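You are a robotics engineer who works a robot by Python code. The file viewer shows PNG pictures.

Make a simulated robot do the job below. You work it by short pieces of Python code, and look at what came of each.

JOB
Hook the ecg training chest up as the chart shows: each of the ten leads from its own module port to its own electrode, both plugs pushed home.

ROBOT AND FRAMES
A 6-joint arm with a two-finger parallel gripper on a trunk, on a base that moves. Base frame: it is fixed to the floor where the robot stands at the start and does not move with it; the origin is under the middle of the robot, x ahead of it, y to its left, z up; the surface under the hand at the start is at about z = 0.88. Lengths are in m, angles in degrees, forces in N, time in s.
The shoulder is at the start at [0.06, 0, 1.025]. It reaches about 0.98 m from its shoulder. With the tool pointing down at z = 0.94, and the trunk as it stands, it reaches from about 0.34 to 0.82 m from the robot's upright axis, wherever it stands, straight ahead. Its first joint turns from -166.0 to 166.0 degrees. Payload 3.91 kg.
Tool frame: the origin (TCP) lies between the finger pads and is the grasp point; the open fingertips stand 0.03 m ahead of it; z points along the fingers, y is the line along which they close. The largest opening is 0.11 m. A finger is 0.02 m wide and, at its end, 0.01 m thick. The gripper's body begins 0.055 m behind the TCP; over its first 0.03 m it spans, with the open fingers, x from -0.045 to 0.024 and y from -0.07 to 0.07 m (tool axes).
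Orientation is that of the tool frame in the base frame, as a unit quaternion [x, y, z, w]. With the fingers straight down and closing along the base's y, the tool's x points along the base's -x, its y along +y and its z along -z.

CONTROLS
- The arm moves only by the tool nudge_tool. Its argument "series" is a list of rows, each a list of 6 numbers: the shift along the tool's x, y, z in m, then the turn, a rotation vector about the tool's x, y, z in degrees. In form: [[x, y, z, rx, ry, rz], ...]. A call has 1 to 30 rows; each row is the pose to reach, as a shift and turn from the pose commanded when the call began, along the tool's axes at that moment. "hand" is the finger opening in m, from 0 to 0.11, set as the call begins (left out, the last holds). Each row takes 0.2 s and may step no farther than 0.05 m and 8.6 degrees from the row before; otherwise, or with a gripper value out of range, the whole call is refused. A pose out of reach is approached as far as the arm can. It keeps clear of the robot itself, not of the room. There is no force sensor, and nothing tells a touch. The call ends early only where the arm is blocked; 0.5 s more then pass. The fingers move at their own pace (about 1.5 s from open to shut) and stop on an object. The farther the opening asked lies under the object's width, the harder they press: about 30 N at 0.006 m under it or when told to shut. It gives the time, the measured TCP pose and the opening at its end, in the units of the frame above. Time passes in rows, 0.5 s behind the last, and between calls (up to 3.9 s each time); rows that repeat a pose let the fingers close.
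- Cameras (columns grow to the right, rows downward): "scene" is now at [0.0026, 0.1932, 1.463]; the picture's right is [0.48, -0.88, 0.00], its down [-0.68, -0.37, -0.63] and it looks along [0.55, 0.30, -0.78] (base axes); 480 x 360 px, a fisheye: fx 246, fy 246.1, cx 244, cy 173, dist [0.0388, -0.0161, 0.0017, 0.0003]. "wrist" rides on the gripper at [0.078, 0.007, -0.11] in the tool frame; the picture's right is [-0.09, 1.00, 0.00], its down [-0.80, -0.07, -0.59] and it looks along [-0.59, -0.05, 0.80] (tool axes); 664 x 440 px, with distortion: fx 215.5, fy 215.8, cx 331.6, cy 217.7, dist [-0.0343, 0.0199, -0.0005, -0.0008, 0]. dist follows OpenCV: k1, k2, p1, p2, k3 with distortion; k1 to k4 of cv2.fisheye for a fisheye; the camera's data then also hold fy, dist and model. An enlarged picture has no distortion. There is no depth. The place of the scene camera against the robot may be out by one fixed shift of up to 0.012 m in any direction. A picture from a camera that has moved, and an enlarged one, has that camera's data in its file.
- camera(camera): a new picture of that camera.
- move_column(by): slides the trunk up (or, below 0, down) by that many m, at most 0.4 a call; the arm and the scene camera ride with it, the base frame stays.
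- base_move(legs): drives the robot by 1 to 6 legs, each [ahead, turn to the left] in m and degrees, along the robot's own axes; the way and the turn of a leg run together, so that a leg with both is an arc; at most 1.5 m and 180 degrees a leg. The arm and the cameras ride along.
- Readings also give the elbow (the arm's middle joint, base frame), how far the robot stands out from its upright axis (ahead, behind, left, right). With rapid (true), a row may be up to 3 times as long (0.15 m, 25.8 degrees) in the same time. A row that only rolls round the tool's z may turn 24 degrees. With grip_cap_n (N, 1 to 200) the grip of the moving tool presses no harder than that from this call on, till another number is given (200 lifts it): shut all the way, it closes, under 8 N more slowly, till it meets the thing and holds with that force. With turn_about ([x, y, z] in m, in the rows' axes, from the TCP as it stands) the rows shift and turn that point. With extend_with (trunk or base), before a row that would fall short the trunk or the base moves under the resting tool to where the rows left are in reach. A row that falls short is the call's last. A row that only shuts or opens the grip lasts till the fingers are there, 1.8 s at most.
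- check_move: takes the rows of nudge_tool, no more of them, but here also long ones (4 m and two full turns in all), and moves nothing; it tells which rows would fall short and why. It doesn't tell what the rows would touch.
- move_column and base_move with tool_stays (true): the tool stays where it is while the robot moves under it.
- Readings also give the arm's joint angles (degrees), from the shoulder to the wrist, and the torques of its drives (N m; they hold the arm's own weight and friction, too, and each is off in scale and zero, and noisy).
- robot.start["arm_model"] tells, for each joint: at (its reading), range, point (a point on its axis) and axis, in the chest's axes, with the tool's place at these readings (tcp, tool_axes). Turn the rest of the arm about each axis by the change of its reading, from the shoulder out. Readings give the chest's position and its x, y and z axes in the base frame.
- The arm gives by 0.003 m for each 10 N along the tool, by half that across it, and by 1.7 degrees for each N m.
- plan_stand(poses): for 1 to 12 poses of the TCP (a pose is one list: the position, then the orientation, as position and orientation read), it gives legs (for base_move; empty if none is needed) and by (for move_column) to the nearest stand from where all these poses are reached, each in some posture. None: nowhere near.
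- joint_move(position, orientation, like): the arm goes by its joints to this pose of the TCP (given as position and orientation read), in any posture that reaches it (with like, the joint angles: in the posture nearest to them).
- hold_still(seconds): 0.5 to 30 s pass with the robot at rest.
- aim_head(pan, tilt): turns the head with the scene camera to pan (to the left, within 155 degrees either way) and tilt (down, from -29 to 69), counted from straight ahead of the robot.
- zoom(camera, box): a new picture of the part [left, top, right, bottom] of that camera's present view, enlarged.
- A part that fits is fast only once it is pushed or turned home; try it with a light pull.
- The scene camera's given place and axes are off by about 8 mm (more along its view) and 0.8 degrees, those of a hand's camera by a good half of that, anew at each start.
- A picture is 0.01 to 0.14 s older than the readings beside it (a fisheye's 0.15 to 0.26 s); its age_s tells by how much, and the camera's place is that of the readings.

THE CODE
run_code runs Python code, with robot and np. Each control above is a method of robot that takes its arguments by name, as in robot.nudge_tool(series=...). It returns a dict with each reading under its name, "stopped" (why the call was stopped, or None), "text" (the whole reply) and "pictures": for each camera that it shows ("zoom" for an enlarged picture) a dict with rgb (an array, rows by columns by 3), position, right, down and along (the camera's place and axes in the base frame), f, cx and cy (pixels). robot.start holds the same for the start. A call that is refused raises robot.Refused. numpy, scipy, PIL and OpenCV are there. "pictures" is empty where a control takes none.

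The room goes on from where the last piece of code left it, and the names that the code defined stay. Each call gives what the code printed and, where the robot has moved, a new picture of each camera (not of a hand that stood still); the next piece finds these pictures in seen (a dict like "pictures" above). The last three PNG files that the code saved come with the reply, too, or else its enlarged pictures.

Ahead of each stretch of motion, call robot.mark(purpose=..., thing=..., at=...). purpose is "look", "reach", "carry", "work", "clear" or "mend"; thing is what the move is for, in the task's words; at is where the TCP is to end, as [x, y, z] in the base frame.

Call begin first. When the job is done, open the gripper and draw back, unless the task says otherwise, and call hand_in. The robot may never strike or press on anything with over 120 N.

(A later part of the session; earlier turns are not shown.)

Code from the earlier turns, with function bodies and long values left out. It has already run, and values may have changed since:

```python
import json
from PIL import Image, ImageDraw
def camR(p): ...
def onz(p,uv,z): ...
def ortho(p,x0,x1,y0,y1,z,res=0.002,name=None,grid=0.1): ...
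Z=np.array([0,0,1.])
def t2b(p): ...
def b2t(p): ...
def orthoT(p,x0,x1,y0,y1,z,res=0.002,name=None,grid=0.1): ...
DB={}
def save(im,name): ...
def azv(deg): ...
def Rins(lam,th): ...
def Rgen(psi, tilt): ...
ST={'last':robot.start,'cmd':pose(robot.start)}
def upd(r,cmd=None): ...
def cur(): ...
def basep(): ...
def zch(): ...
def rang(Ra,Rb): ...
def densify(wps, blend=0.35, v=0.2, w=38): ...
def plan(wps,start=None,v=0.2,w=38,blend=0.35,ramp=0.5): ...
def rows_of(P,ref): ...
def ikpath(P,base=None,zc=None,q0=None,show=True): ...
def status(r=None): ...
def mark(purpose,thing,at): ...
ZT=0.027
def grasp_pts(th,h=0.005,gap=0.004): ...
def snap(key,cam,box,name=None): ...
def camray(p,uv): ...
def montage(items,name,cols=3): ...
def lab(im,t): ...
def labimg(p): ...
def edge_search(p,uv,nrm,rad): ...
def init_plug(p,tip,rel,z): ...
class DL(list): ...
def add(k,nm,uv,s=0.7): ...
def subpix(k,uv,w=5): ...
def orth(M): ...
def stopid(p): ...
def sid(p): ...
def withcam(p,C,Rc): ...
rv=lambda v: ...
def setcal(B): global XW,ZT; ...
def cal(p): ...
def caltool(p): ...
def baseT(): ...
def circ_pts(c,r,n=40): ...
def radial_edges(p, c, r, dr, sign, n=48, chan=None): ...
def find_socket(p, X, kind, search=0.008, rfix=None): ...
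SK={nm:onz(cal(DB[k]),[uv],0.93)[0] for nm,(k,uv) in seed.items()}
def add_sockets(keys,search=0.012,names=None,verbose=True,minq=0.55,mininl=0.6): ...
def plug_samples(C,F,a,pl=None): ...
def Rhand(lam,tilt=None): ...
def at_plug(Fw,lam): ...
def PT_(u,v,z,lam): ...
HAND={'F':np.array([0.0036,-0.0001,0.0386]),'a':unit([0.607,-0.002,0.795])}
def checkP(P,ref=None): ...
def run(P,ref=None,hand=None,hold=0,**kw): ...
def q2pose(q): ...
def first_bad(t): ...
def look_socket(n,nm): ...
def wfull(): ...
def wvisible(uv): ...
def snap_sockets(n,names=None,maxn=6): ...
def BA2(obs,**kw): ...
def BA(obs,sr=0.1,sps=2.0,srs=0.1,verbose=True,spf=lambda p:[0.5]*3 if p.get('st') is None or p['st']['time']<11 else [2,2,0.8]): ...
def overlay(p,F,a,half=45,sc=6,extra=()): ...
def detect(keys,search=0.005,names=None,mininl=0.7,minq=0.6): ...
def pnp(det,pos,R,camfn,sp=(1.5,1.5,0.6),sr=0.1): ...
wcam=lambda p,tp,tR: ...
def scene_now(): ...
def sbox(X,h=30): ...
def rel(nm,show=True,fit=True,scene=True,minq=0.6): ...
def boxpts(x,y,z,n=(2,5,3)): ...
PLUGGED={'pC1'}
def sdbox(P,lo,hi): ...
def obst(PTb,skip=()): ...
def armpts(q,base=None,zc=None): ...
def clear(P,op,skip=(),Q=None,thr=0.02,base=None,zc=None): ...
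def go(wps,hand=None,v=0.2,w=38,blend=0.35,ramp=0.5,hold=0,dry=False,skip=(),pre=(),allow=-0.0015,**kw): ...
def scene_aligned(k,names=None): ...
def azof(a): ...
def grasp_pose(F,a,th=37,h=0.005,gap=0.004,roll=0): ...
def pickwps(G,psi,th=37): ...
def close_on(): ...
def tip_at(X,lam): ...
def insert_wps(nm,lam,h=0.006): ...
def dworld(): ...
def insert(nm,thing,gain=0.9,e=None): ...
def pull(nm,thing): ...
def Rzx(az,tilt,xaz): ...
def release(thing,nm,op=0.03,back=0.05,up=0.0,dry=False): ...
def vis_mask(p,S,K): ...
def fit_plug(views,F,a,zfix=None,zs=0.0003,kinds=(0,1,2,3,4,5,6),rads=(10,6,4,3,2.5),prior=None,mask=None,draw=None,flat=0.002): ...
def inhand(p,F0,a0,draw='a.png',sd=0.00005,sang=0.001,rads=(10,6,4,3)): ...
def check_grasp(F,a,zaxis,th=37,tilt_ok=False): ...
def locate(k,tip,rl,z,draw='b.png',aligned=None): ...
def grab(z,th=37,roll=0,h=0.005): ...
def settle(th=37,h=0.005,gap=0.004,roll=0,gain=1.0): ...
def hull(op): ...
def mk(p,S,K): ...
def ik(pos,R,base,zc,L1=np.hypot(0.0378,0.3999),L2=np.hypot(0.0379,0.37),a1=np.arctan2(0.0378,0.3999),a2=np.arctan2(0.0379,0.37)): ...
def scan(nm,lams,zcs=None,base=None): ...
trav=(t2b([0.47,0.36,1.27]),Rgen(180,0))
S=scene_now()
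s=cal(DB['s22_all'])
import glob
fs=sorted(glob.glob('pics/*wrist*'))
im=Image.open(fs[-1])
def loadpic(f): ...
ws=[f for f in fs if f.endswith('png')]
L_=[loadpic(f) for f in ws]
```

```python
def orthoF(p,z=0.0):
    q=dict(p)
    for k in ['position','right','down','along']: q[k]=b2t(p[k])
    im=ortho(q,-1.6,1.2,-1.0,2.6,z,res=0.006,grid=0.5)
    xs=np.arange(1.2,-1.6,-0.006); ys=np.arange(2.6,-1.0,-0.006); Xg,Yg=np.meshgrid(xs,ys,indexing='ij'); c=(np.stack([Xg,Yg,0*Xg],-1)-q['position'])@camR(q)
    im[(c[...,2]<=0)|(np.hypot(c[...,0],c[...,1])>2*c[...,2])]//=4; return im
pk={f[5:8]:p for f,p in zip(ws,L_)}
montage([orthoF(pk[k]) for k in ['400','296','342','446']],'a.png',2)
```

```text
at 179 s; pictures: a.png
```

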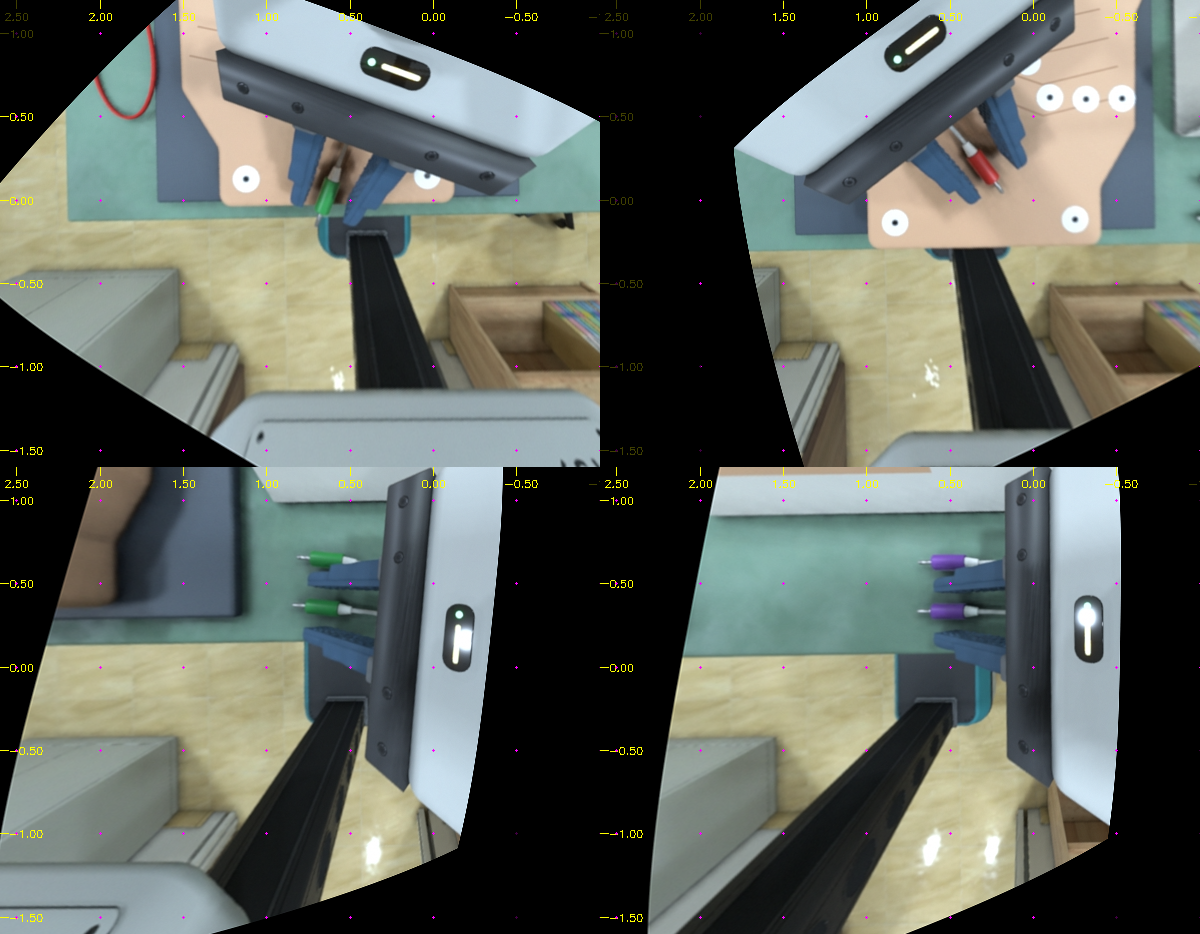

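```python
mark('reach','C2 lead',t2b([0.57,0.82,1.36]))
r=upd(robot.move_column(by=0.09)); print(baseT())
r=upd(robot.base_move(legs=[[-0.08,0],[0,90],[0.405,0],[0.581,-90],[0.29,0]])); status(); print(baseT())
```

```text
[0.069  0.451  0.0551]
t 194.5 stop None tcpT [1.04   1.1484 1.3598] err(mm,T) [0. 0. 0.] rot err [0. 0. 0.] open 0.0303 zc 1.1737 q [14.7, -8.0, 0.0, 105.5, 0.0, 82.5, -14.7] tau [0.75, -8.52, -0.04, -8.24, 0.07, 0.07, -0.04]
[ 0.6403  1.2405 -0.6449]
at 195 s; pictures: scene, wrist
```

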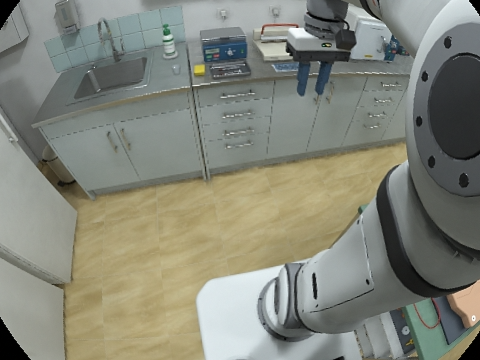

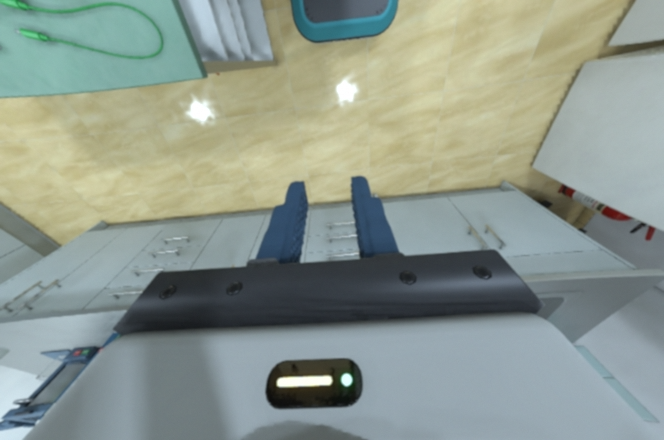

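```python
r=upd(robot.base_move(legs=[[0,-89.4],[0.05,0]])); status(); print(baseT())
snap('s48_all','scene',[130,90,310,270],'a.png')
```

```text
t 199.7 stop None tcpT [0.557  0.7891 1.3593] err(mm,T) [0. 0. 0.] rot err [0. 0. 0.] open 0.0303 zc 1.1747 q [14.7, -8.0, 0.0, 105.5, 0.0, 82.5, -14.7] tau [0.68, -8.51, -0.09, -8.31, 0.11, 0.07, -0.07]
[  0.6476   1.1955 -89.8449]
at 200 s; pictures: scene, wrist, a.png
```

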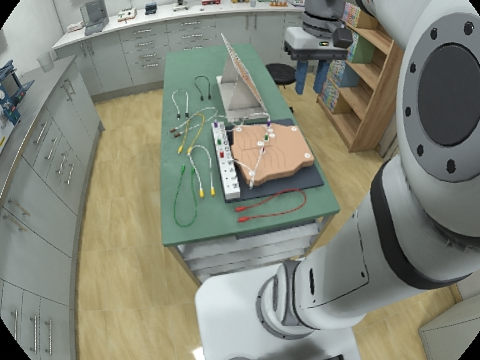

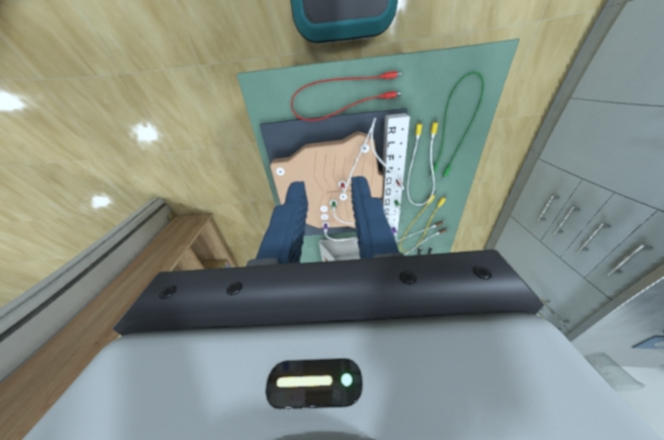

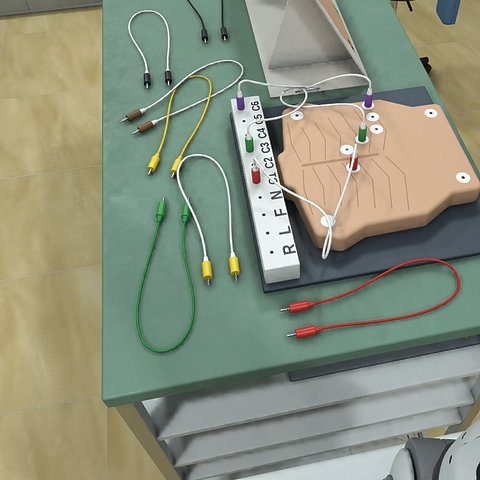

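```python
snap('w48_a','wrist',[300,105,420,185]); snap('w48_b','wrist',[340,110,460,190]); snap('w48_c','wrist',[255,130,375,210]); snap('w48_d','wrist',[365,160,485,240]); snap('w48_e','wrist',[290,170,410,250]); snap('w48_r','wrist',[340,55,450,128])
snap('s48_a','scene',[205,135,275,205]); snap('s48_b','scene',[210,105,280,175]); snap('s48_c','scene',[255,115,320,180]); snap('s48_l','scene',[170,140,235,205]); snap('s48_r','scene',[215,180,275,240])
montage([DB[k]['rgb'] for k in ['w48_a','w48_b','w48_e','w48_d']],'a.png',2); montage([DB[k]['rgb'] for k in ['s48_a','s48_b','s48_l']],'b.png',3)
def register(keys,search=0.012,apply=True):
    det=detect(keys,search=search,mininl=0.6); det=[d for d in det if d[1] not in PLUGGED]
    p=DB[keys[0]]; tp,tR,x,sd,res=pnp(det,*p['tool'],wcam,sp=(5,5,3),sr=0.15)
    print([d[1] for d in det],'corr',b2t(x[:3]).round(2),x[3:].round(2),'sd',sd.round(2),'res',np.abs(res).max().round(1))
    # map -> readings frame
    dR=p['tool'][1]@tR.T; new={nm:p['tool'][0]+dR@(SK[nm]-tp) for nm in SK}
    print('shift',{nm:(b2t(new[nm]-SK[nm])*1000).round(1).tolist() for nm in ['pR','pC6','eN','eF']}); return new
new=register(['w48_a','w48_b','w48_c','w48_d','w48_e'])
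```

```text
['pR', 'pL', 'pF', 'pN', 'eR', 'pR', 'pL', 'pF', 'pN', 'eR', 'eC2', 'eR', 'eN', 'pN', 'pC2', 'pC4', 'pC5', 'pC2', 'pC4', 'pC5', 'eC2', 'eC4', 'eC5'] corr [ 1.58 -0.33  1.21] [-0.01 -0.06 -0.  ] sd [1.04 1.   0.7  0.13 0.12 0.06] res 0.3
shift {'pR': [-2.0, 0.6, -1.4], 'pC6': [-2.0, 0.6, -1.6], 'eN': [-2.0, 0.5, -1.2], 'eF': [-2.0, 0.5, -1.2]}
at 200 s; pictures: a.png, b.png
```

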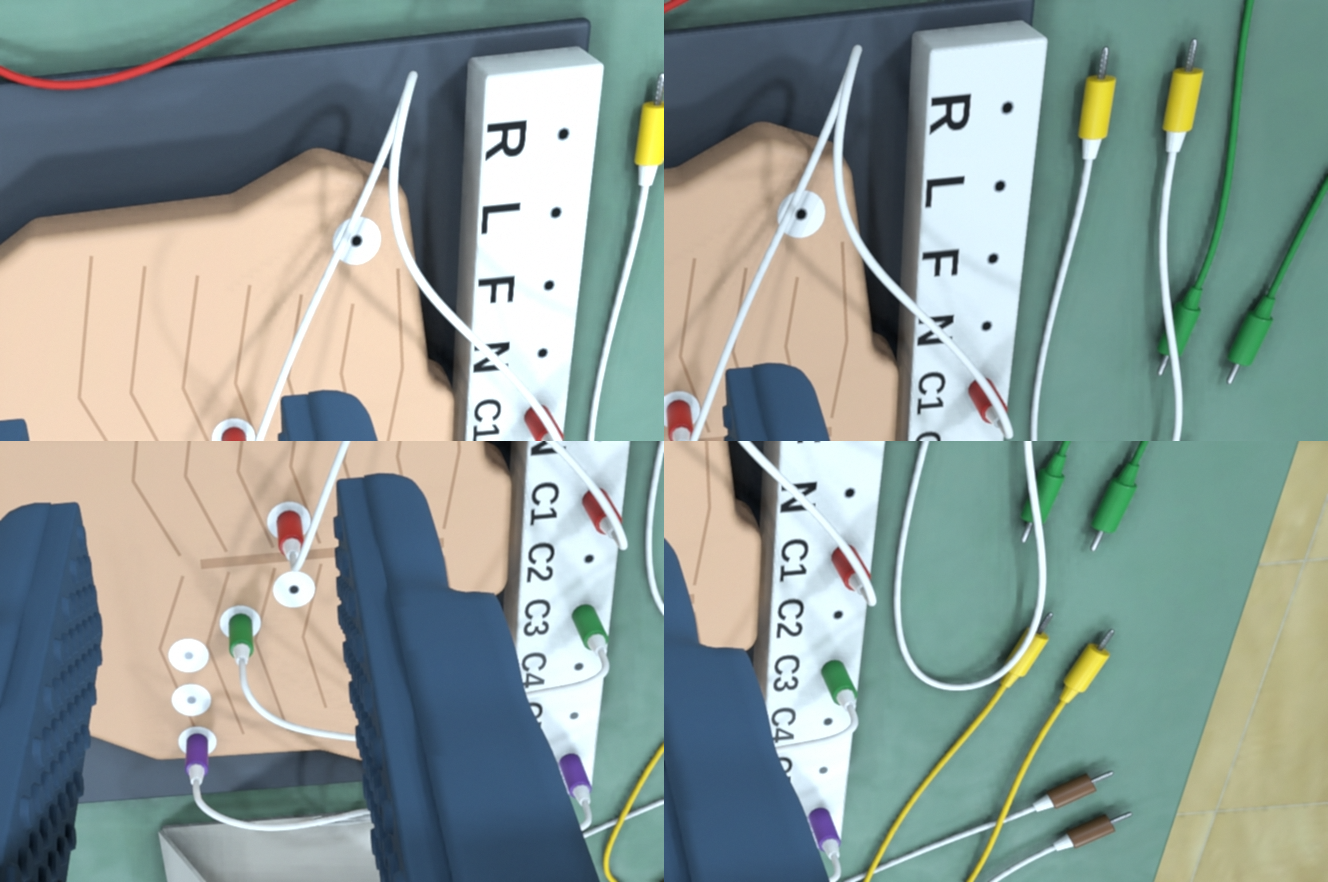

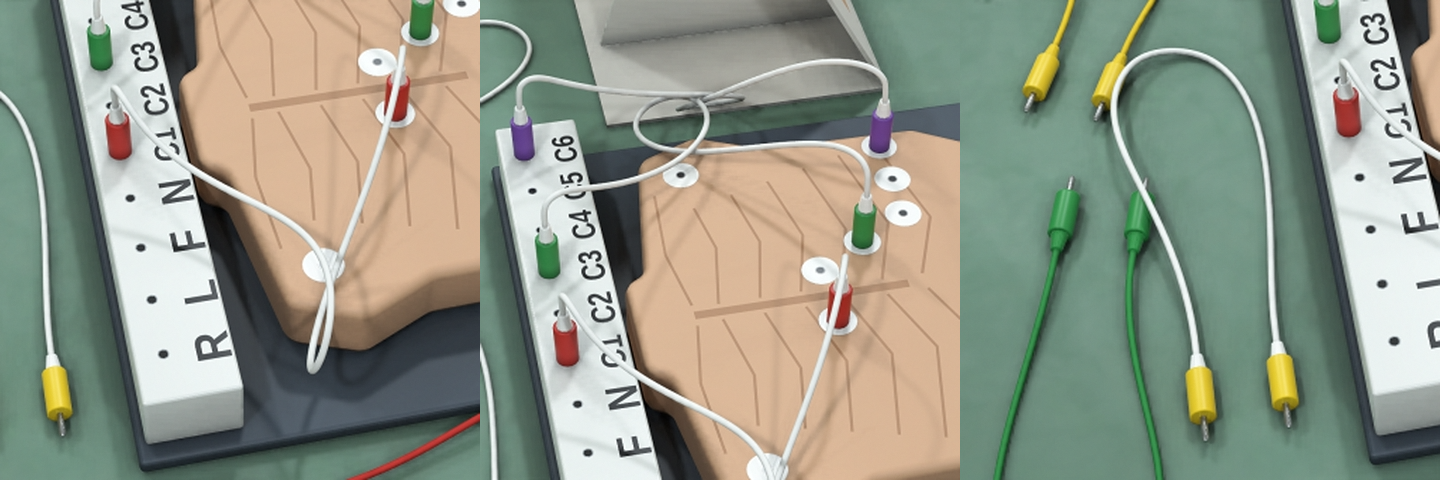

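```python
SK0={k:v.copy() for k,v in SK.items()}
for nm in SK: SK[nm]=new[nm].copy(); SK[nm][2]=SK0[nm][2]-0.0006
ZS=0.9290; ZA=0.8859; ZTAB=0.8797
def wal(k,keys):
    det=[d for d in detect(keys,search=0.006,mininl=0.6) if d[1] not in PLUGGED]; tp,tR,x,sd,res=pnp(det,*DB[k]['tool'],wcam,sp=(2,2,1),sr=0.1); return lambda kk:wcam(DB[kk],tp,tR)
W48=wal('w48_a',['w48_a','w48_b','w48_e']); LP={}; ims=DL()
for nm,k,tip,rl in [('C2n','w48_b',(441,47),(426,158)),('C2f','w48_b',(530,39),(511,151)),('Fn','w48_b',(496,374),(531,287)),('Ff','w48_b',(565,383),(605,296))]:
    LP[nm]=locate(k,tip,rl,ZA,draw=ims,aligned=W48(k))
montage(ims,'a.png',4)
print('module corners',b2t(onz(W48('w48_a'),[(602,63),(473,72)],ZS)))
save(DB['w48_r']['rgb'],'b.png')
Fb,ab=LP['C2n']
for th,daz,roll in [(37,0,0),(45,0,0),(37,15,0),(42,15,0),(42,10,-6),(42,10,6),(37,20,0)]:
    ag=azv(azof(ab)+daz); G=grasp_pose(Fb-ab*0.016+ag*0.016,ag,th,roll=roll); print(th,daz,roll,end=''); clear([G],0.028,thr=0.03,Q=ikpath([G],show=False)[1])
```

```text
plug at [0.7789 0.7133 0.8859] az 89.8 {'med': 0.24, 'inl': 63, 'n': 65}
plug at [0.8187 0.7131 0.8859] az 89.7 {'med': 0.21, 'inl': 63, 'n': 65}
plug at [0.8373 0.5695 0.8859] az -101.0 {'med': 0.48, 'inl': 53, 'n': 64}
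plug at [0.8757 0.5612 0.8859] az -102.1 {'med': 0.27, 'inl': 55, 'n': 65}
module corners [[0.7371 0.743  0.929 ]
 [0.6832 0.7442 0.929 ]]
37 0 0   near: body-module -11.1@0; body-pC1 -3.3@0; finger-module 0.6@0; finger-table 1.2@0; wrist-pC1 5.2@0; block-module 13.4@0; wrist-module 13.5@0; arm-pC3 15.6@0; block-table 19.4@0; body-chest 22.5@0; wrist-pC3 23.7@0; block-pC1 26.7@0
45 0 0   near: body-module -1.3@0; finger-module 0.7@0; finger-table 1.2@0; body-pC1 2.0@0; wrist-pC1 7.5@0; block-module 13.4@0; body-chest 22.6@0; block-pC1 26.8@0; wrist-module 28.9@0
37 15 0   near: body-module -11.1@0; finger-table 1.2@0; finger-module 3.6@0; body-pC1 9.3@0; block-table 19.4@0; wrist-pC1 27.8@0
42 15 0   near: body-module -4.9@0; finger-table 1.2@0; finger-module 3.2@0; body-pC1 9.7@0; block-table 27.6@0; wrist-pC1 29.8@0
42 10 -6   near: body-module -12.0@0; body-pC1 -4.6@0; finger-table -1.4@0; finger-module -0.3@0; wrist-pC1 12.8@0; block-module 22.6@0; block-table 25.4@0; body-chest 28.6@0; wrist-module 29.5@0
42 10 6   near: finger-table -1.4@0; body-module 0.8@0; finger-module 5.0@0; body-pC1 8.0@0; block-table 25.4@0
37 20 0   near: body-module -3.7@0; finger-table 1.2@0; finger-module 5.0@0; body-pC1 17.7@0; block-table 19.4@0
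at 200 s; pictures: a.png, b.png
```

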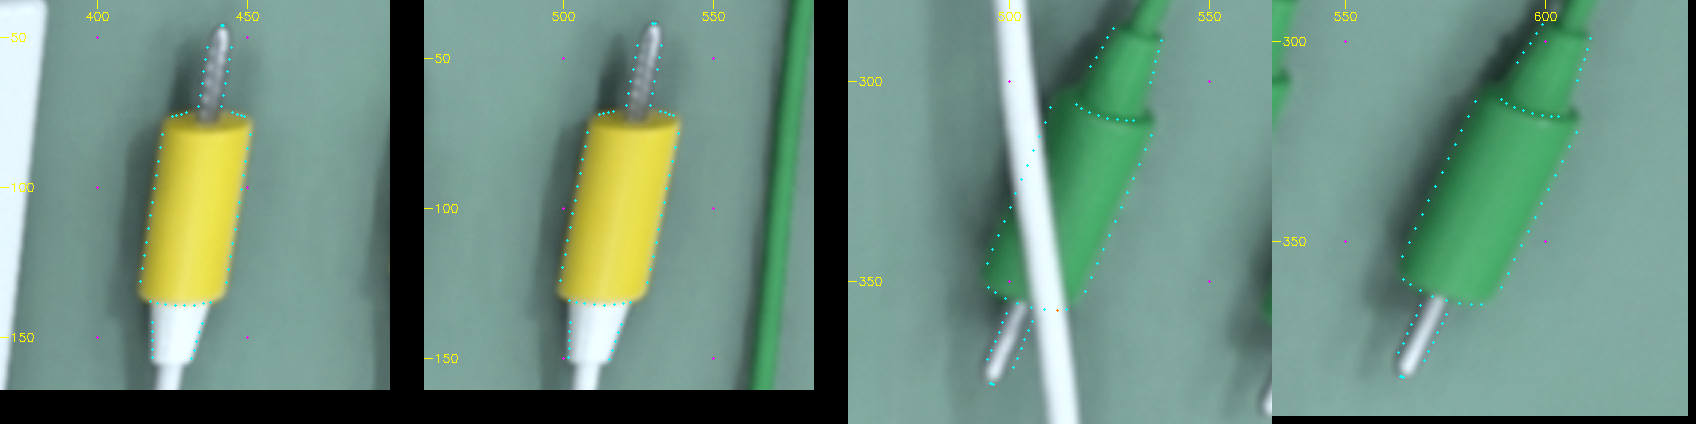

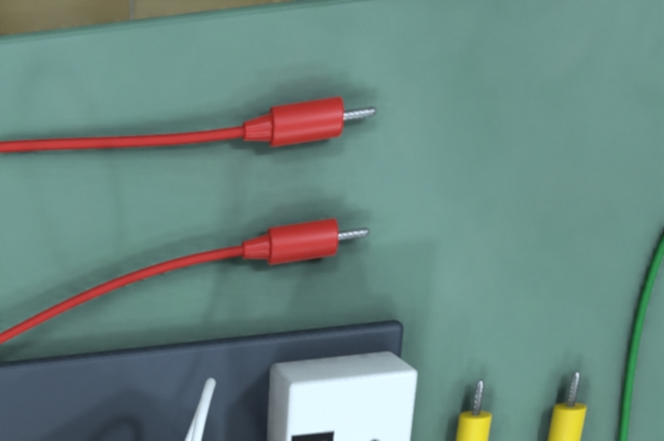

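```python
def obst(PTb,skip=()):
    P=b2t(PTb); D={}; o=b2t(SK['pC1']-SK0['pC1']); P=P-[o[0],o[1],0]
    D['table']=sdbox(P,[0.353,-0.54,0.85],[0.98,0.857,ZTAB]); D['board']=sdbox(P,[0.372,0.372,0.87],[0.745,0.757,ZTAB+0.008])
    D['chest']=np.minimum(sdbox(P,[0.388,0.465,0.88],[0.67,0.655,ZS]),sdbox(P,[0.49,0.415,0.88],[0.66,0.71,ZS])); D['module']=sdbox(P,[0.685,0.385,0.88],[0.741,0.744,ZS])
    n=np.array([-np.cos(np.radians(30.3)),0,np.sin(np.radians(30.3))]); up=np.array([n[2],0,-n[0]]); Q=P-[0.481,0,0.8855]
    D['chart']=sdbox(np.c_[Q@up,Q[:,1],Q@n],[0,-0.085,-0.008],[0.302,0.348,0]); D['stand']=sdbox(P,[0.48,-0.08,0.88],[0.672,0.345,0.886])
    P=b2t(PTb)
    for nm in PLUGGED:
        if nm in skip: continue
        c=b2t(SK[nm]); q=np.c_[np.hypot(P[:,0]-c[0],P[:,1]-c[1])-0.0064,P[:,2]-(ZS+0.040)]; D[nm]=np.linalg.norm(np.maximum(q,0),axis=1)+np.minimum(q.max(1),0)
    return D
def scanpick(F,psis,th=37,base=None,zc=None):
    for ps in psis:
        G=grasp_pose(F,azv(ps),th); sols,D=ik(*G,base if base is not None else basep(),zc or zch()); print('psi',ps,'D %.3f'%D,[s[[0,1,3,4,5,6]].round(0).tolist() for s in sols[:1]],end=''); clear([G],0.028,thr=0.03,Q=np.array(sols[:1]) if sols else None,base=base,zc=zc)
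scanpick(LP['Ff'][0],[-102]); scanpick(t2b([0.435,0.56,0.935]),[-100,-115,-130,-150,180,150])
a_t,d_t,F_t=grasp_pts(37); HAND.update(F=F_t,a=a_t)
scan('pF',[-20,0,20,45,70]); scan('eF',[130,150,170,-160]); scan('eC2',[140,150,160]); scan('pC2',[-15,0,15]); scan('pR',[0,45,90]); scan('eR',[-160,180,150,120,60,20])
```

```text
psi -102 D 0.489 [[-35.0, 54.0, 113.0, -124.0, 45.0, -14.0]]   near: finger-table 1.2@0; block-table 19.4@0
psi -100 D 0.433 [[25.0, 45.0, 123.0, 162.0, 42.0, 5.0]]   near: finger-chest 1.0@0; block-chest 21.5@0
psi -115 D 0.429 [[18.0, 45.0, 124.0, -172.0, 42.0, -2.0]]   near: finger-chest 1.0@0; block-chest 19.2@0
psi -130 D 0.444 [[12.0, 45.0, 121.0, -145.0, 42.0, -10.0]]   near: finger-chest 1.0@0; block-chest 19.2@0; body-eC1 20.7@0
psi -150 D 0.489 [[5.0, 48.0, 113.0, -110.0, 44.0, -23.0]]   near: finger-chest 1.0@0; body-eC3 17.8@0; block-chest 19.2@0; body-eC1 20.4@0; block-eC1 24.0@0
psi 180 D 0.584 [[2.0, 55.0, 93.0, -70.0, 58.0, -38.0]]   near: block-eC1 -1.8@0; finger-chest 1.0@0; body-eC3 6.3@0; block-eC3 10.8@0; wrist-eC1 19.0@0; block-chest 19.2@0; body-eC1 24.2@0; finger-eC3 24.2@0
psi 150 D 0.682 [[4.0, 66.0, 68.0, -46.0, 81.0, -41.0]]   near: block-eC3 -3.7@0; finger-chest 1.0@0; body-eC3 9.6@0; body-eC6 16.5@0; body-eC1 17.8@0; block-chest 19.2@0; finger-eC3 27.9@0
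zc 1.17 lam -20 D 0.579 [[-21.0, 50.0, 94.0, -30.0, 65.0, 151.0]]   near: finger-module 3.8@0; finger-pC1 31.2@0
zc 1.17 lam 0 D 0.537 [[-24.0, 46.0, 103.0, -42.0, 56.0, 146.0]]   near: finger-module 3.8@0
zc 1.17 lam 20 D 0.489 [[-26.0, 42.0, 113.0, -57.0, 46.0, 144.0]]   near: finger-module 3.8@0
zc 1.17 lam 45 D 0.428 [[-25.0, 38.0, 124.0, -85.0, 34.0, 150.0]]   near: finger-module 3.8@0
zc 1.17 lam 70 D 0.378 [[-19.0, 35.0, 133.0, -127.0, 29.0, 164.0]]   near: finger-module 3.8@0
zc 1.17 lam 130 D 0.635 [[31.0, 56.0, 81.0, 55.0, 44.0, -112.0]]   near: finger-chest 3.7@0
zc 1.17 lam 150 D 0.684 [[32.0, 62.0, 67.0, 44.0, 61.0, -117.0]]   near: finger-chest 3.7@0
zc 1.17 lam 170 D 0.733 [[31.0, 71.0, 49.0, 35.0, 78.0, -124.0]]   near: finger-chest 3.7@0
zc 1.17 lam -160 D 0.794 []   near: finger-chest 3.7@0
zc 1.17 lam 140 D 0.537 [[20.0, 46.0, 103.0, 68.0, 38.0, -129.0]]   near: finger-eC1 -2.0@0; finger-eC3 0.8@0; finger-chest 3.7@0
zc 1.17 lam 150 D 0.561 [[21.0, 48.0, 98.0, 59.0, 44.0, -128.0]]   near: finger-eC3 -1.7@0; finger-eC1 2.0@0; finger-chest 3.7@0
zc 1.17 lam 160 D 0.586 [[21.0, 51.0, 93.0, 51.0, 51.0, -130.0]]   near: finger-eC3 -4.9@0; finger-chest 3.7@0; finger-eC1 5.2@0
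zc 1.17 lam -15 D 0.665 [[-19.0, 59.0, 73.0, -31.0, 73.0, 140.0]]   near: finger-pC3 0.3@0; finger-module 3.8@0; finger-pC1 8.9@0
zc 1.17 lam 0 D 0.632 [[-20.0, 55.0, 82.0, -39.0, 64.0, 135.0]]   near: finger-module 3.8@0; finger-pC3 5.0@0; finger-pC1 5.5@0
zc 1.17 lam 15 D 0.595 [[-21.0, 52.0, 91.0, -48.0, 54.0, 131.0]]   near: finger-pC1 0.5@0; finger-module 3.8@0; finger-pC3 8.9@0
zc 1.17 lam 0 D 0.476 [[-27.0, 41.0, 115.0, -43.0, 51.0, 153.0]]   near: finger-module 3.8@0
zc 1.17 lam 45 D 0.368 [[-29.0, 35.0, 135.0, -91.0, 35.0, 162.0]]   near: finger-module 3.8@0
zc 1.17 lam 90 D 0.291 [[-15.0, 32.0, 147.0, -164.0, 36.0, 180.0]]   near: finger-module 3.8@0
zc 1.17 lam -160 D 0.531 [[16.0, 46.0, 105.0, 35.0, 59.0, -152.0]]   near: finger-chest 3.7@0; body-eC1 24.1@0
zc 1.17 lam 180 D 0.487 [[19.0, 42.0, 113.0, 48.0, 50.0, -149.0]]   near: finger-chest 3.7@0; body-eC1 31.1@0
zc 1.17 lam 150 D 0.414 [[20.0, 37.0, 127.0, 79.0, 37.0, -153.0]]   near: finger-chest 3.7@0
zc 1.17 lam 120 D 0.349 [[14.0, 34.0, 138.0, 127.0, 32.0, -169.0]]   near: finger-chest 3.7@0; finger-module 34.1@0
zc 1.17 lam 60 D 0.343 [[-10.0, 34.0, 139.0, -132.0, 31.0, 171.0]]   near: finger-chest 3.7@0; finger-module 25.8@0
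zc 1.17 lam 20 D 0.430 [[-16.0, 38.0, 124.0, -71.0, 40.0, 151.0]]   near: finger-chest 3.7@0; finger-module 27.2@0
at 200 s; pictures: none, as the robot has not moved
```

```python
def hull(op):
    o=op/2; H={}
    H['finger']=np.vstack([boxpts((-0.0095,0.0095),(s*o,s*(o+0.0115)),(ZT,0.008),(3,3,8)) for s in(1,-1)]+[boxpts((-0.0105,0.0105),(s*o,s*(o+t)),(z,z),(3,4,1)) for s in(1,-1) for z,t in zip(np.linspace(0.006,-0.05,15),np.linspace(0.016,0.02,15))])
    H['body']=boxpts((-0.024,0.024),(-0.066,0.066),(-0.052,-0.11),(4,14,6))
    H['block']=boxpts((-0.052,-0.024),(-0.02,0.02),(-0.058,-0.10),(3,5,5))
    H['cam']=boxpts((0.062,0.102),(-0.012,0.028),(-0.095,-0.135),(4,4,4))
    t=np.linspace(0,2*np.pi,12,endpoint=False); H['wrist']=np.vstack([np.c_[0.048*np.cos(t),0.048*np.sin(t),np.full(12,z)] for z in np.linspace(-0.11,-0.255,6)])
    return H
Fb,ab=LP['C2f']; THg=35; G=grasp_pose(Fb,ab,THg)
wps=[(G[0]+Z*0.14,Rgen(90,45)),(G[0]+Z*0.035,G[1]),(G[0]-Z*0.0003,G[1])]
mark('reach','C2 lead, first plug',G[0])
r=go(wps,hand=0.028,ramp=0.7,blend=0.45)
F1,a1_=check_grasp(Fb,ab,ZA,THg)
```

```text
rows 18 ok True Dmax 0.664 end [-15.  68.  73.  13.  93.  10.] min [-15.  -7.  73.  -1.  81. -14.] max [ 14.  68. 108.  13.  94.  11.] step 6.4
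   near: finger-table 0.9@17; body-module 13.2@17; block-table 15.8@17
t 203.6 stop None tcpT [0.8204 0.6778 0.9057] err(mm,T) [ 1.9 -2.4  0.9] rot err [-0.07 -0.    0.16] open 0.0283 zc 1.1746 q [-15.4, 68.1, 0.0, 73.4, 13.0, 92.5, 9.8] tau [0.93, -29.75, 0.02, -4.96, 0.18, 0.67, -0.02]
#47 plug [0.8202 0.7115 0.8868] az 89.7 {'med': 0.47, 'inl': 46, 'n': 53} z by size 0.8877
   offset from nominal grasp mm: along 0.8 down -0.4 side -0.3; yaw 0.2 corner above surface 1.0
at 204 s; pictures: scene, wrist, a.png
```

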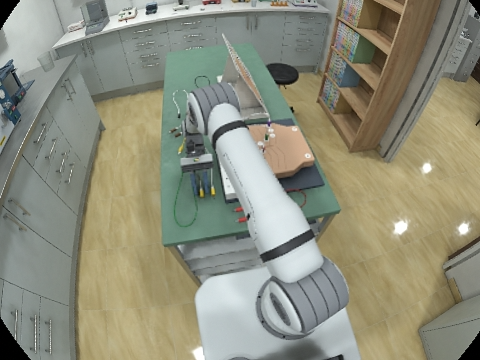

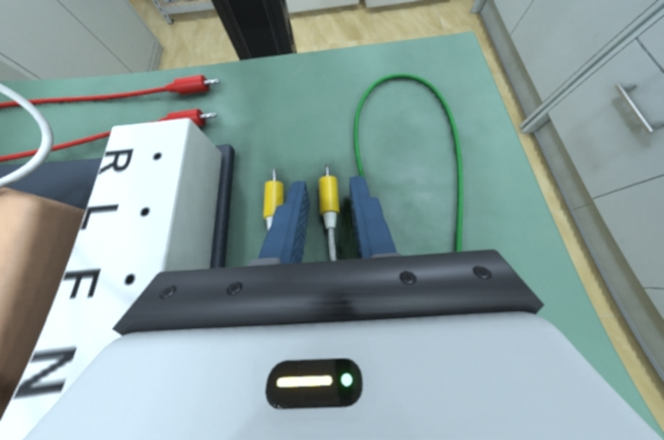

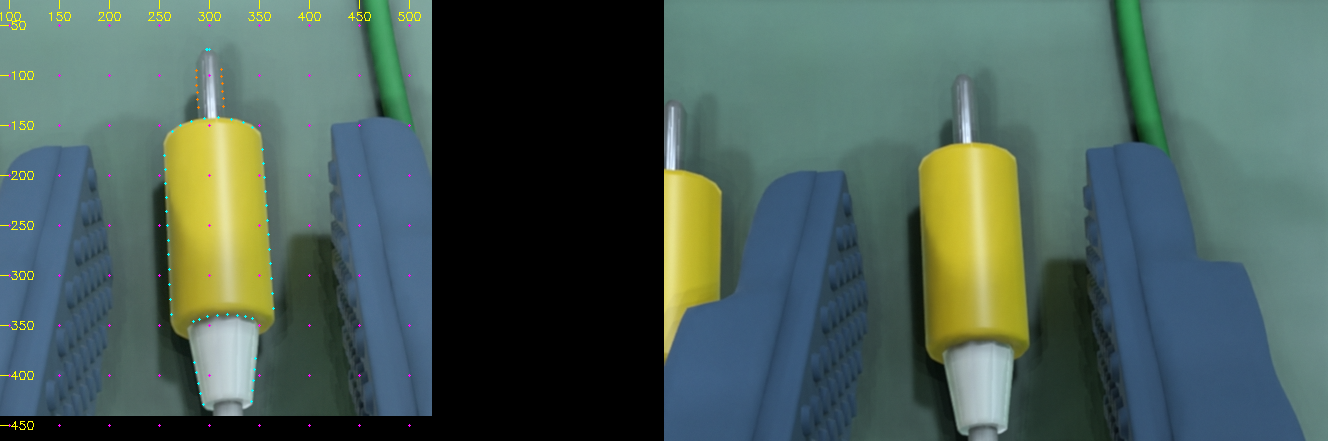

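```python
grab(ZA,THg)
pc,Rc_=ST['cmd']
up=[(pc+Z*0.07,Rc_),(t2b([0.82,0.64,1.15]),Rgen(90,15)),PT_(0.80,0.64,1.45,90),PT_(0.50,0.575,1.46,60),PT_(0.465,0.555,1.40,50)]
lay=[PT_(0.49,0.61,1.325,45),PT_(0.545,0.68,1.24,30),PT_(0.64,0.67,1.14,15),PT_(0.725,0.58,1.05,5)]+insert_wps('pC2',0)
ok=go(up,v=0.17,w=35,ramp=1.2,blend=0.5,dry=True)
P=plan(lay,start=up[-1],v=0.13,w=35,blend=0.5,ramp=0.8); q0=ikpath(plan(up),show=False)[1][-1]; ok2,Q=ikpath(P,q0=q0); clear(P,0.012,Q=Q,thr=0.03)
```

```text
t 204.4 stop None tcpT [0.8198 0.6791 0.9062] err(mm,T) [ 1.2 -1.   1.4] rot err [-0.04 -0.04  0.04] open 0.0117 zc 1.1746 q [-15.4, 68.0, 0.0, 73.4, 13.0, 92.5, 9.8] tau [0.52, -29.61, -0.05, -5.08, 0.27, 0.93, -0.04]
in hand [ 0.0038 -0.0001  0.0387] [0.575  0.0008 0.8182] {'med': 0.42, 'inl': 17, 'n': 24} along 1.0 down -0.1 finger low corner above face 4.9
rows 33 ok True Dmax 0.663 end [ 11.  11.  78. -19.  60.  34.] min [-20.  -1.  73. -19.  60.  10.] max [11. 68. 92. 13. 95. 34.] step 5.6
   near: finger-table 3.7@0; body-module 13.2@0; block-table 18.6@0
rows 28 ok True Dmax 0.643 end [-20.  53.  83. -37.  64. 133.] min [-21.   1.  79. -43.  51.  34.] max [ 11.  53. 117. -19.  66. 133.] step 7.6
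   near: finger-pC3 10.1@27; finger-pC1 10.2@27; finger-module 24.6@27
at 204 s; pictures: scene, wrist, a.png, c.png
```

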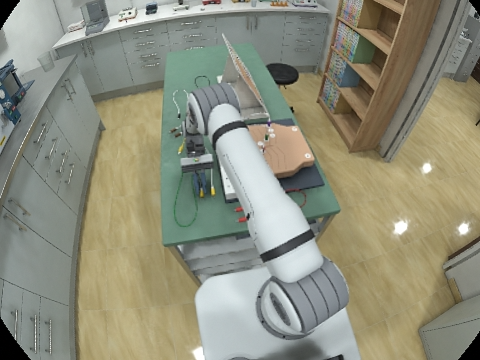

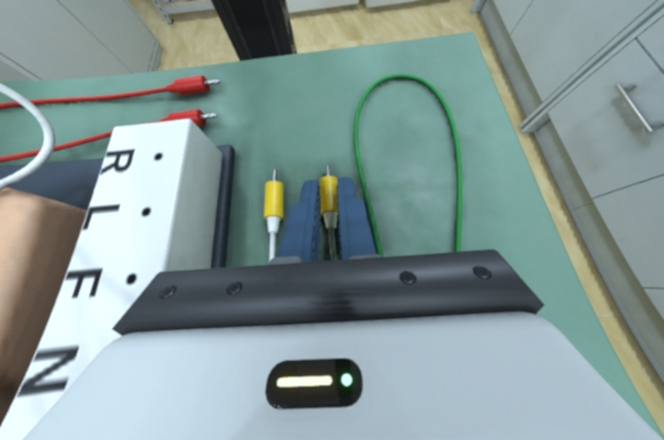

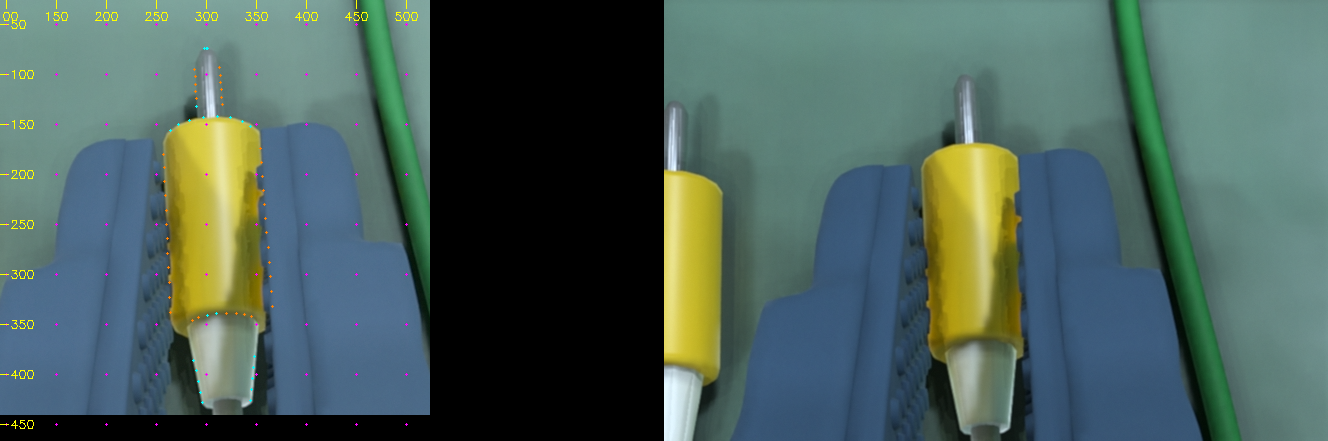

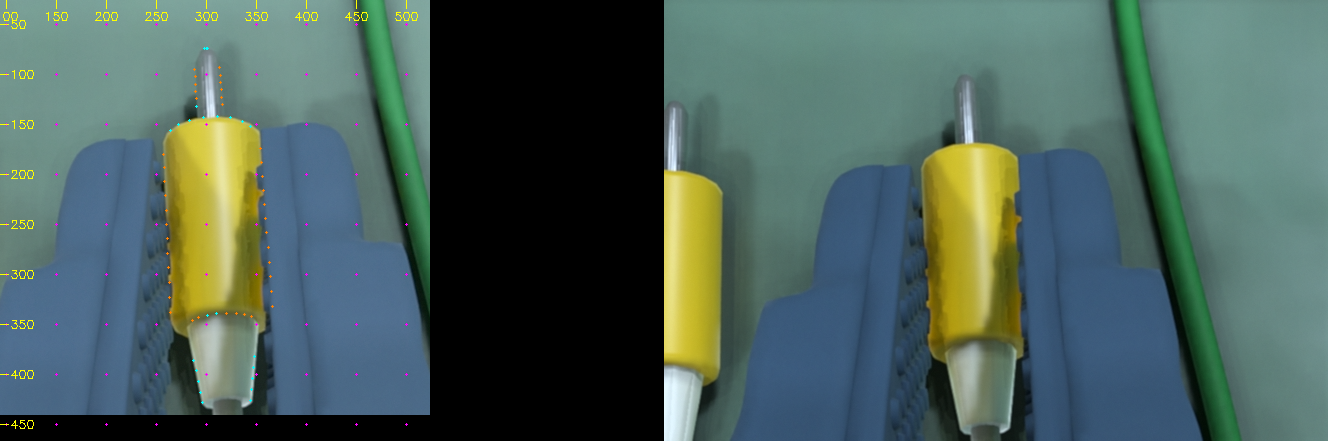

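```python
up1=[(pc+Z*0.07,Rc_),(t2b([0.82,0.65,1.15]),Rgen(90,15)),PT_(0.80,0.67,1.46,90)]
up2=[PT_(0.50,0.59,1.46,60),PT_(0.48,0.58,1.39,50)]
mark('carry','C2 lead to port C2',lay[-1][0])
r=go(up1,v=0.18,w=35,ramp=0.7,blend=0.5)
r=go(up2,v=0.13,w=35,ramp=1.3,blend=0.5)
```

```text
rows 21 ok True Dmax 0.663 end [-25.  -5.  88. -15.  66.  27.] min [-25.  -5.  73. -15.  66.  10.] max [-15.  68.  95.  13.  95.  27.] step 5.9
   near: finger-table 5.9@0; body-module 13.2@0
t 209.0 stop None tcpT [0.7993 0.6903 1.4938] err(mm,T) [-0.8  1.2 -0.1] rot err [-0.11  0.04 -0.15] open 0.0117 zc 1.1746 q [-25.4, -5.7, 0.0, 88.1, -15.9, 66.0, 28.0] tau [0.22, -10.51, -0.04, -8.7, -0.21, -0.56, -0.02]
rows 21 ok True Dmax 0.645 end [ 10.   7.  85. -20.  58.  36.] min [-24.  -6.  78. -20.  58.  21.] max [ 10.   7.  88. -12.  66.  36.] step 3.4
   near: nothing
t 214.0 stop None tcpT [0.4919 0.5954 1.4245] err(mm,T) [-0.5  0.8  0.6] rot err [ 0.01 -0.11  0.35] open 0.0117 zc 1.1746 q [10.1, 6.4, 0.0, 85.6, -19.7, 58.3, 35.9] tau [0.13, -14.62, 0.0, -9.04, -0.35, -0.6, 0.01]
at 214 s; pictures: scene, wrist
```

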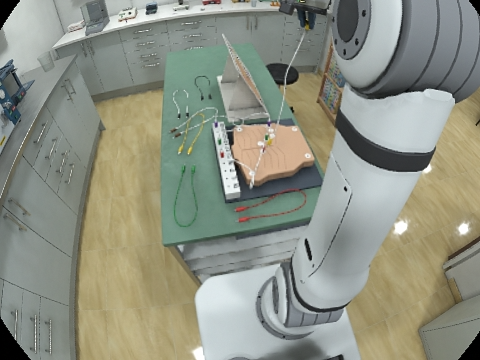

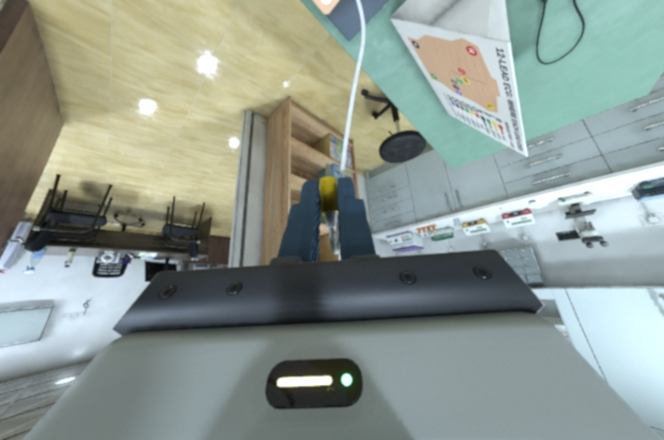

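```python
snap('s49_b','scene',[240,110,320,190],'a.png'); snap('s49_f','scene',[160,140,230,230],'b.png')
```

```text
at 218 s; pictures: a.png, b.png
```

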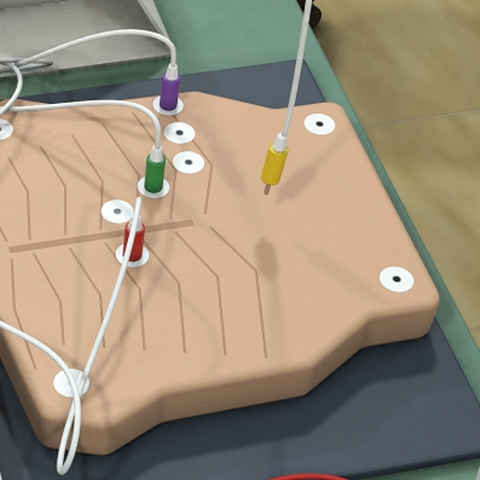

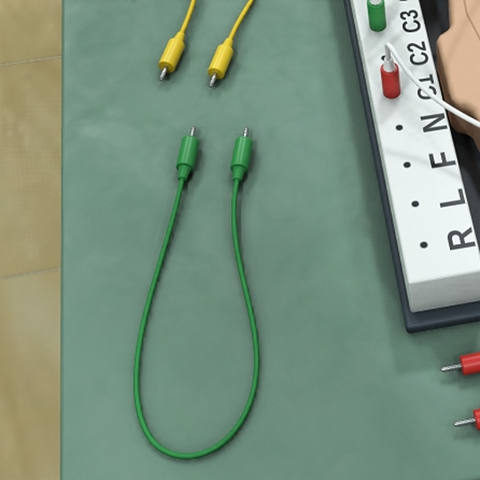

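```python
lay=[PT_(0.495,0.635,1.325,45),PT_(0.55,0.70,1.24,30),PT_(0.645,0.68,1.14,15),PT_(0.725,0.58,1.06,5),tip_at(SK['pC2']+Z*0.07,0),tip_at(SK['pC2']+Z*0.006,0)]
r=go(lay,v=0.13,w=35,blend=0.5,ramp=0.8)
e=rel('pC2'); snap('s50_all','scene',[200,105,330,215],'b.png')
```

```text
rows 28 ok True Dmax 0.628 end [-20.  53.  83. -37.  64. 133.] min [-21.  -2.  83. -43.  51.  36.] max [ 10.  53. 119. -20.  68. 133.] step 7.8
   near: finger-pC3 10.2@27; finger-pC1 10.4@27
t 225.0 stop None tcpT [0.7449 0.5443 0.9831] err(mm,T) [ 0.  -1.5  0.5] rot err [-0.14  0.09  0.28] open 0.0117 zc 1.1746 q [-20.1, 52.4, 0.0, 83.2, -37.1, 63.5, 132.9] tau [0.79, -28.42, -0.04, -6.11, -0.43, 0.34, -0.01]
#49 pnp ['pC2', 'pC4', 'pC5', 'pF', 'pN'] corr [-1.07  0.53 -0.09] sd [0.11 0.11 0.07] res max 0.4 | inhand d [-0.06  0.03 -0.09] [ 0. -0. -0.] {'med': 0.45, 'inl': 34, 'n': 40}
   TIP-HOLE mm [-1.11 -1.14  6.58] axis tilt [-0.09 -0.13]
at 225 s; pictures: scene, wrist, a.png, b.png
```

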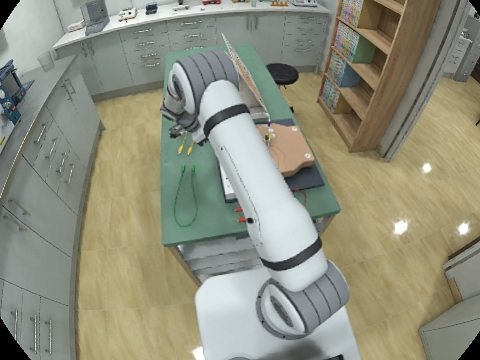

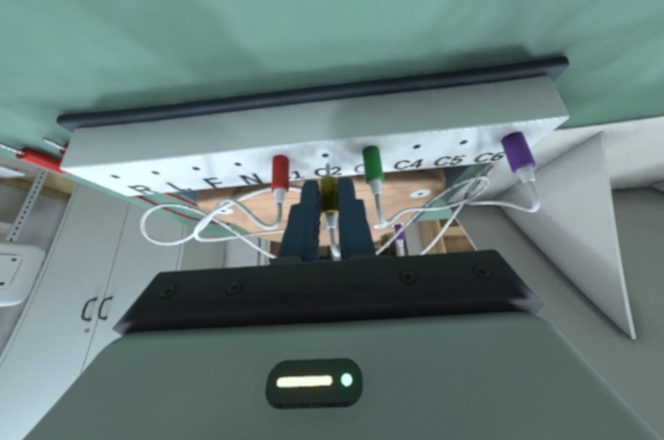

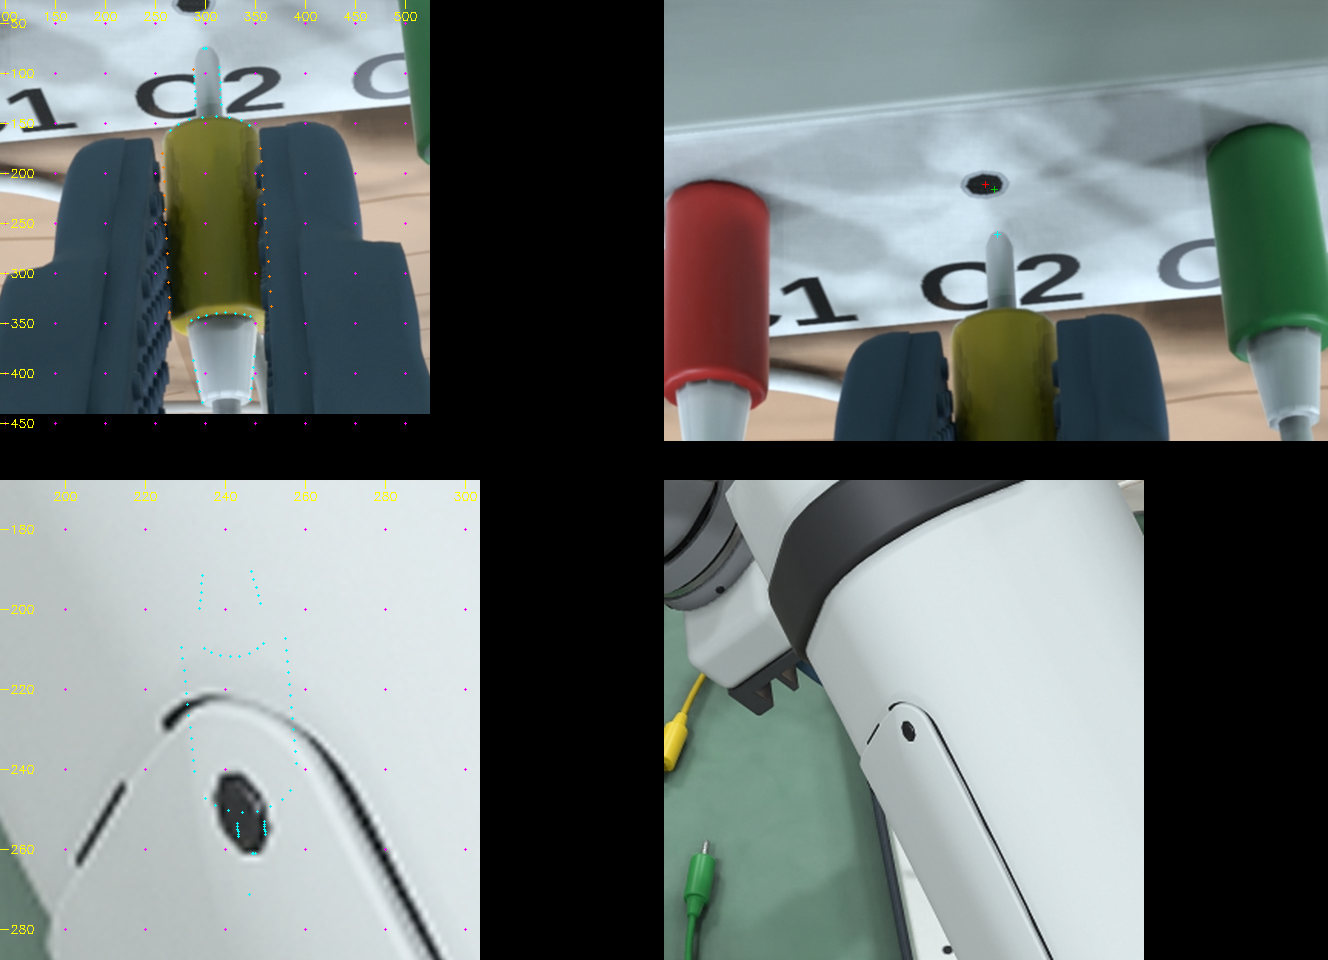

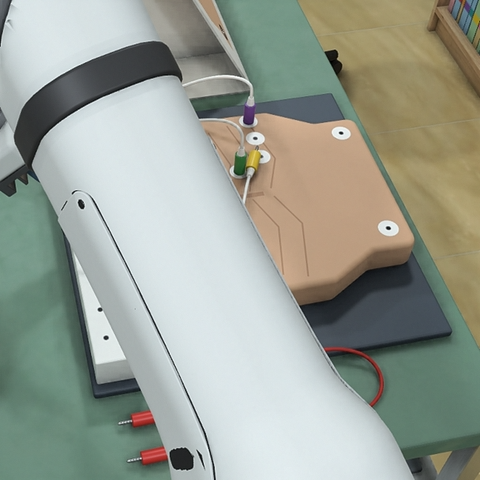

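```python
insert('pC2','C2 plug in port C2')
snap('s52_b','scene',sbox(t2b([0.52,0.52,0.936]),30),'b.png')
```

```text
t 226.5 stop None tcpT [0.7474 0.5464 0.9733] err(mm,T) [ 1.5 -0.5  4.3] rot err [-0.39  0.14  0.24] open 0.0117 zc 1.1746 q [-20.4, 53.3, 0.0, 83.4, -37.7, 62.7, 134.1] tau [-0.9, -25.62, -0.05, -5.26, 0.29, 0.33, -0.01]
   depth after first feed 3.2 mm
t 227.8 stop None tcpT [0.7469 0.5453 0.9638] err(mm,T) [ 1.  -1.5  7.5] rot err [-0.34  0.39  0.25] open 0.0117 zc 1.1741 q [-20.4, 54.6, 0.0, 82.8, -37.9, 62.4, 134.5] tau [1.78, -22.18, -0.03, -3.67, 0.43, -0.54, -0.07]
#50 pnp ['pC4', 'pC5', 'pF', 'pN', 'pR', 'pL'] corr [-1.24  0.89 -1.28] sd [0.08 0.09 0.06] res max 0.4 | inhand d [-0.1   0.01 -0.15] [ 0. -0. -0.] {'med': 0.31, 'inl': 25, 'n': 26}
   TIP-HOLE mm [  0.46   0.1  -13.75] axis tilt [-0.38 -0.2 ]
t 228.8 stop None tcpT [0.7465 0.5454 0.9633] err(mm,T) [ 0.6 -1.4 -2.7] rot err [-0.24 -0.26  0.17] open 0.0117 zc 1.1739 q [-20.2, 53.9, 0.0, 83.5, -37.5, 61.8, 134.1] tau [0.49, -33.0, -0.05, -6.81, -0.68, 1.59, -0.02]
#51 pnp ['pC4', 'pC5', 'pF', 'pN', 'pR', 'pL'] corr [-1.4   0.74  0.5 ] sd [0.08 0.09 0.06] res max 0.3 | inhand d [-0.08  0.02 -0.12] [ 0. -0. -0.] {'med': 0.38, 'inl': 25, 'n': 26}
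   TIP-HOLE mm [  0.45   0.13 -12.71] axis tilt [ 0.25 -0.15]
   PULL: rose 1.04 mm
Traceback (most recent call last):
  File "code101", line 2, in <module>
    insert('pC2','C2 plug in port C2')
    ~~~~~~^^^^^^^^^^^^^^^^^^^^^^^^^^^^
  File "code56", line 17, in insert
    pull(nm,thing)
    ~~~~^^^^^^^^^^
  File "code56", line 23, in pull
    if e2[2]-ST['seat'][1][2]>0.0004: raise Exception('came loose')
                                      ^^^^^^^^^^^^^^^^^^^^^^^^^^^^^
Exception: came loose
at 229 s; pictures: scene, wrist, a.png
```

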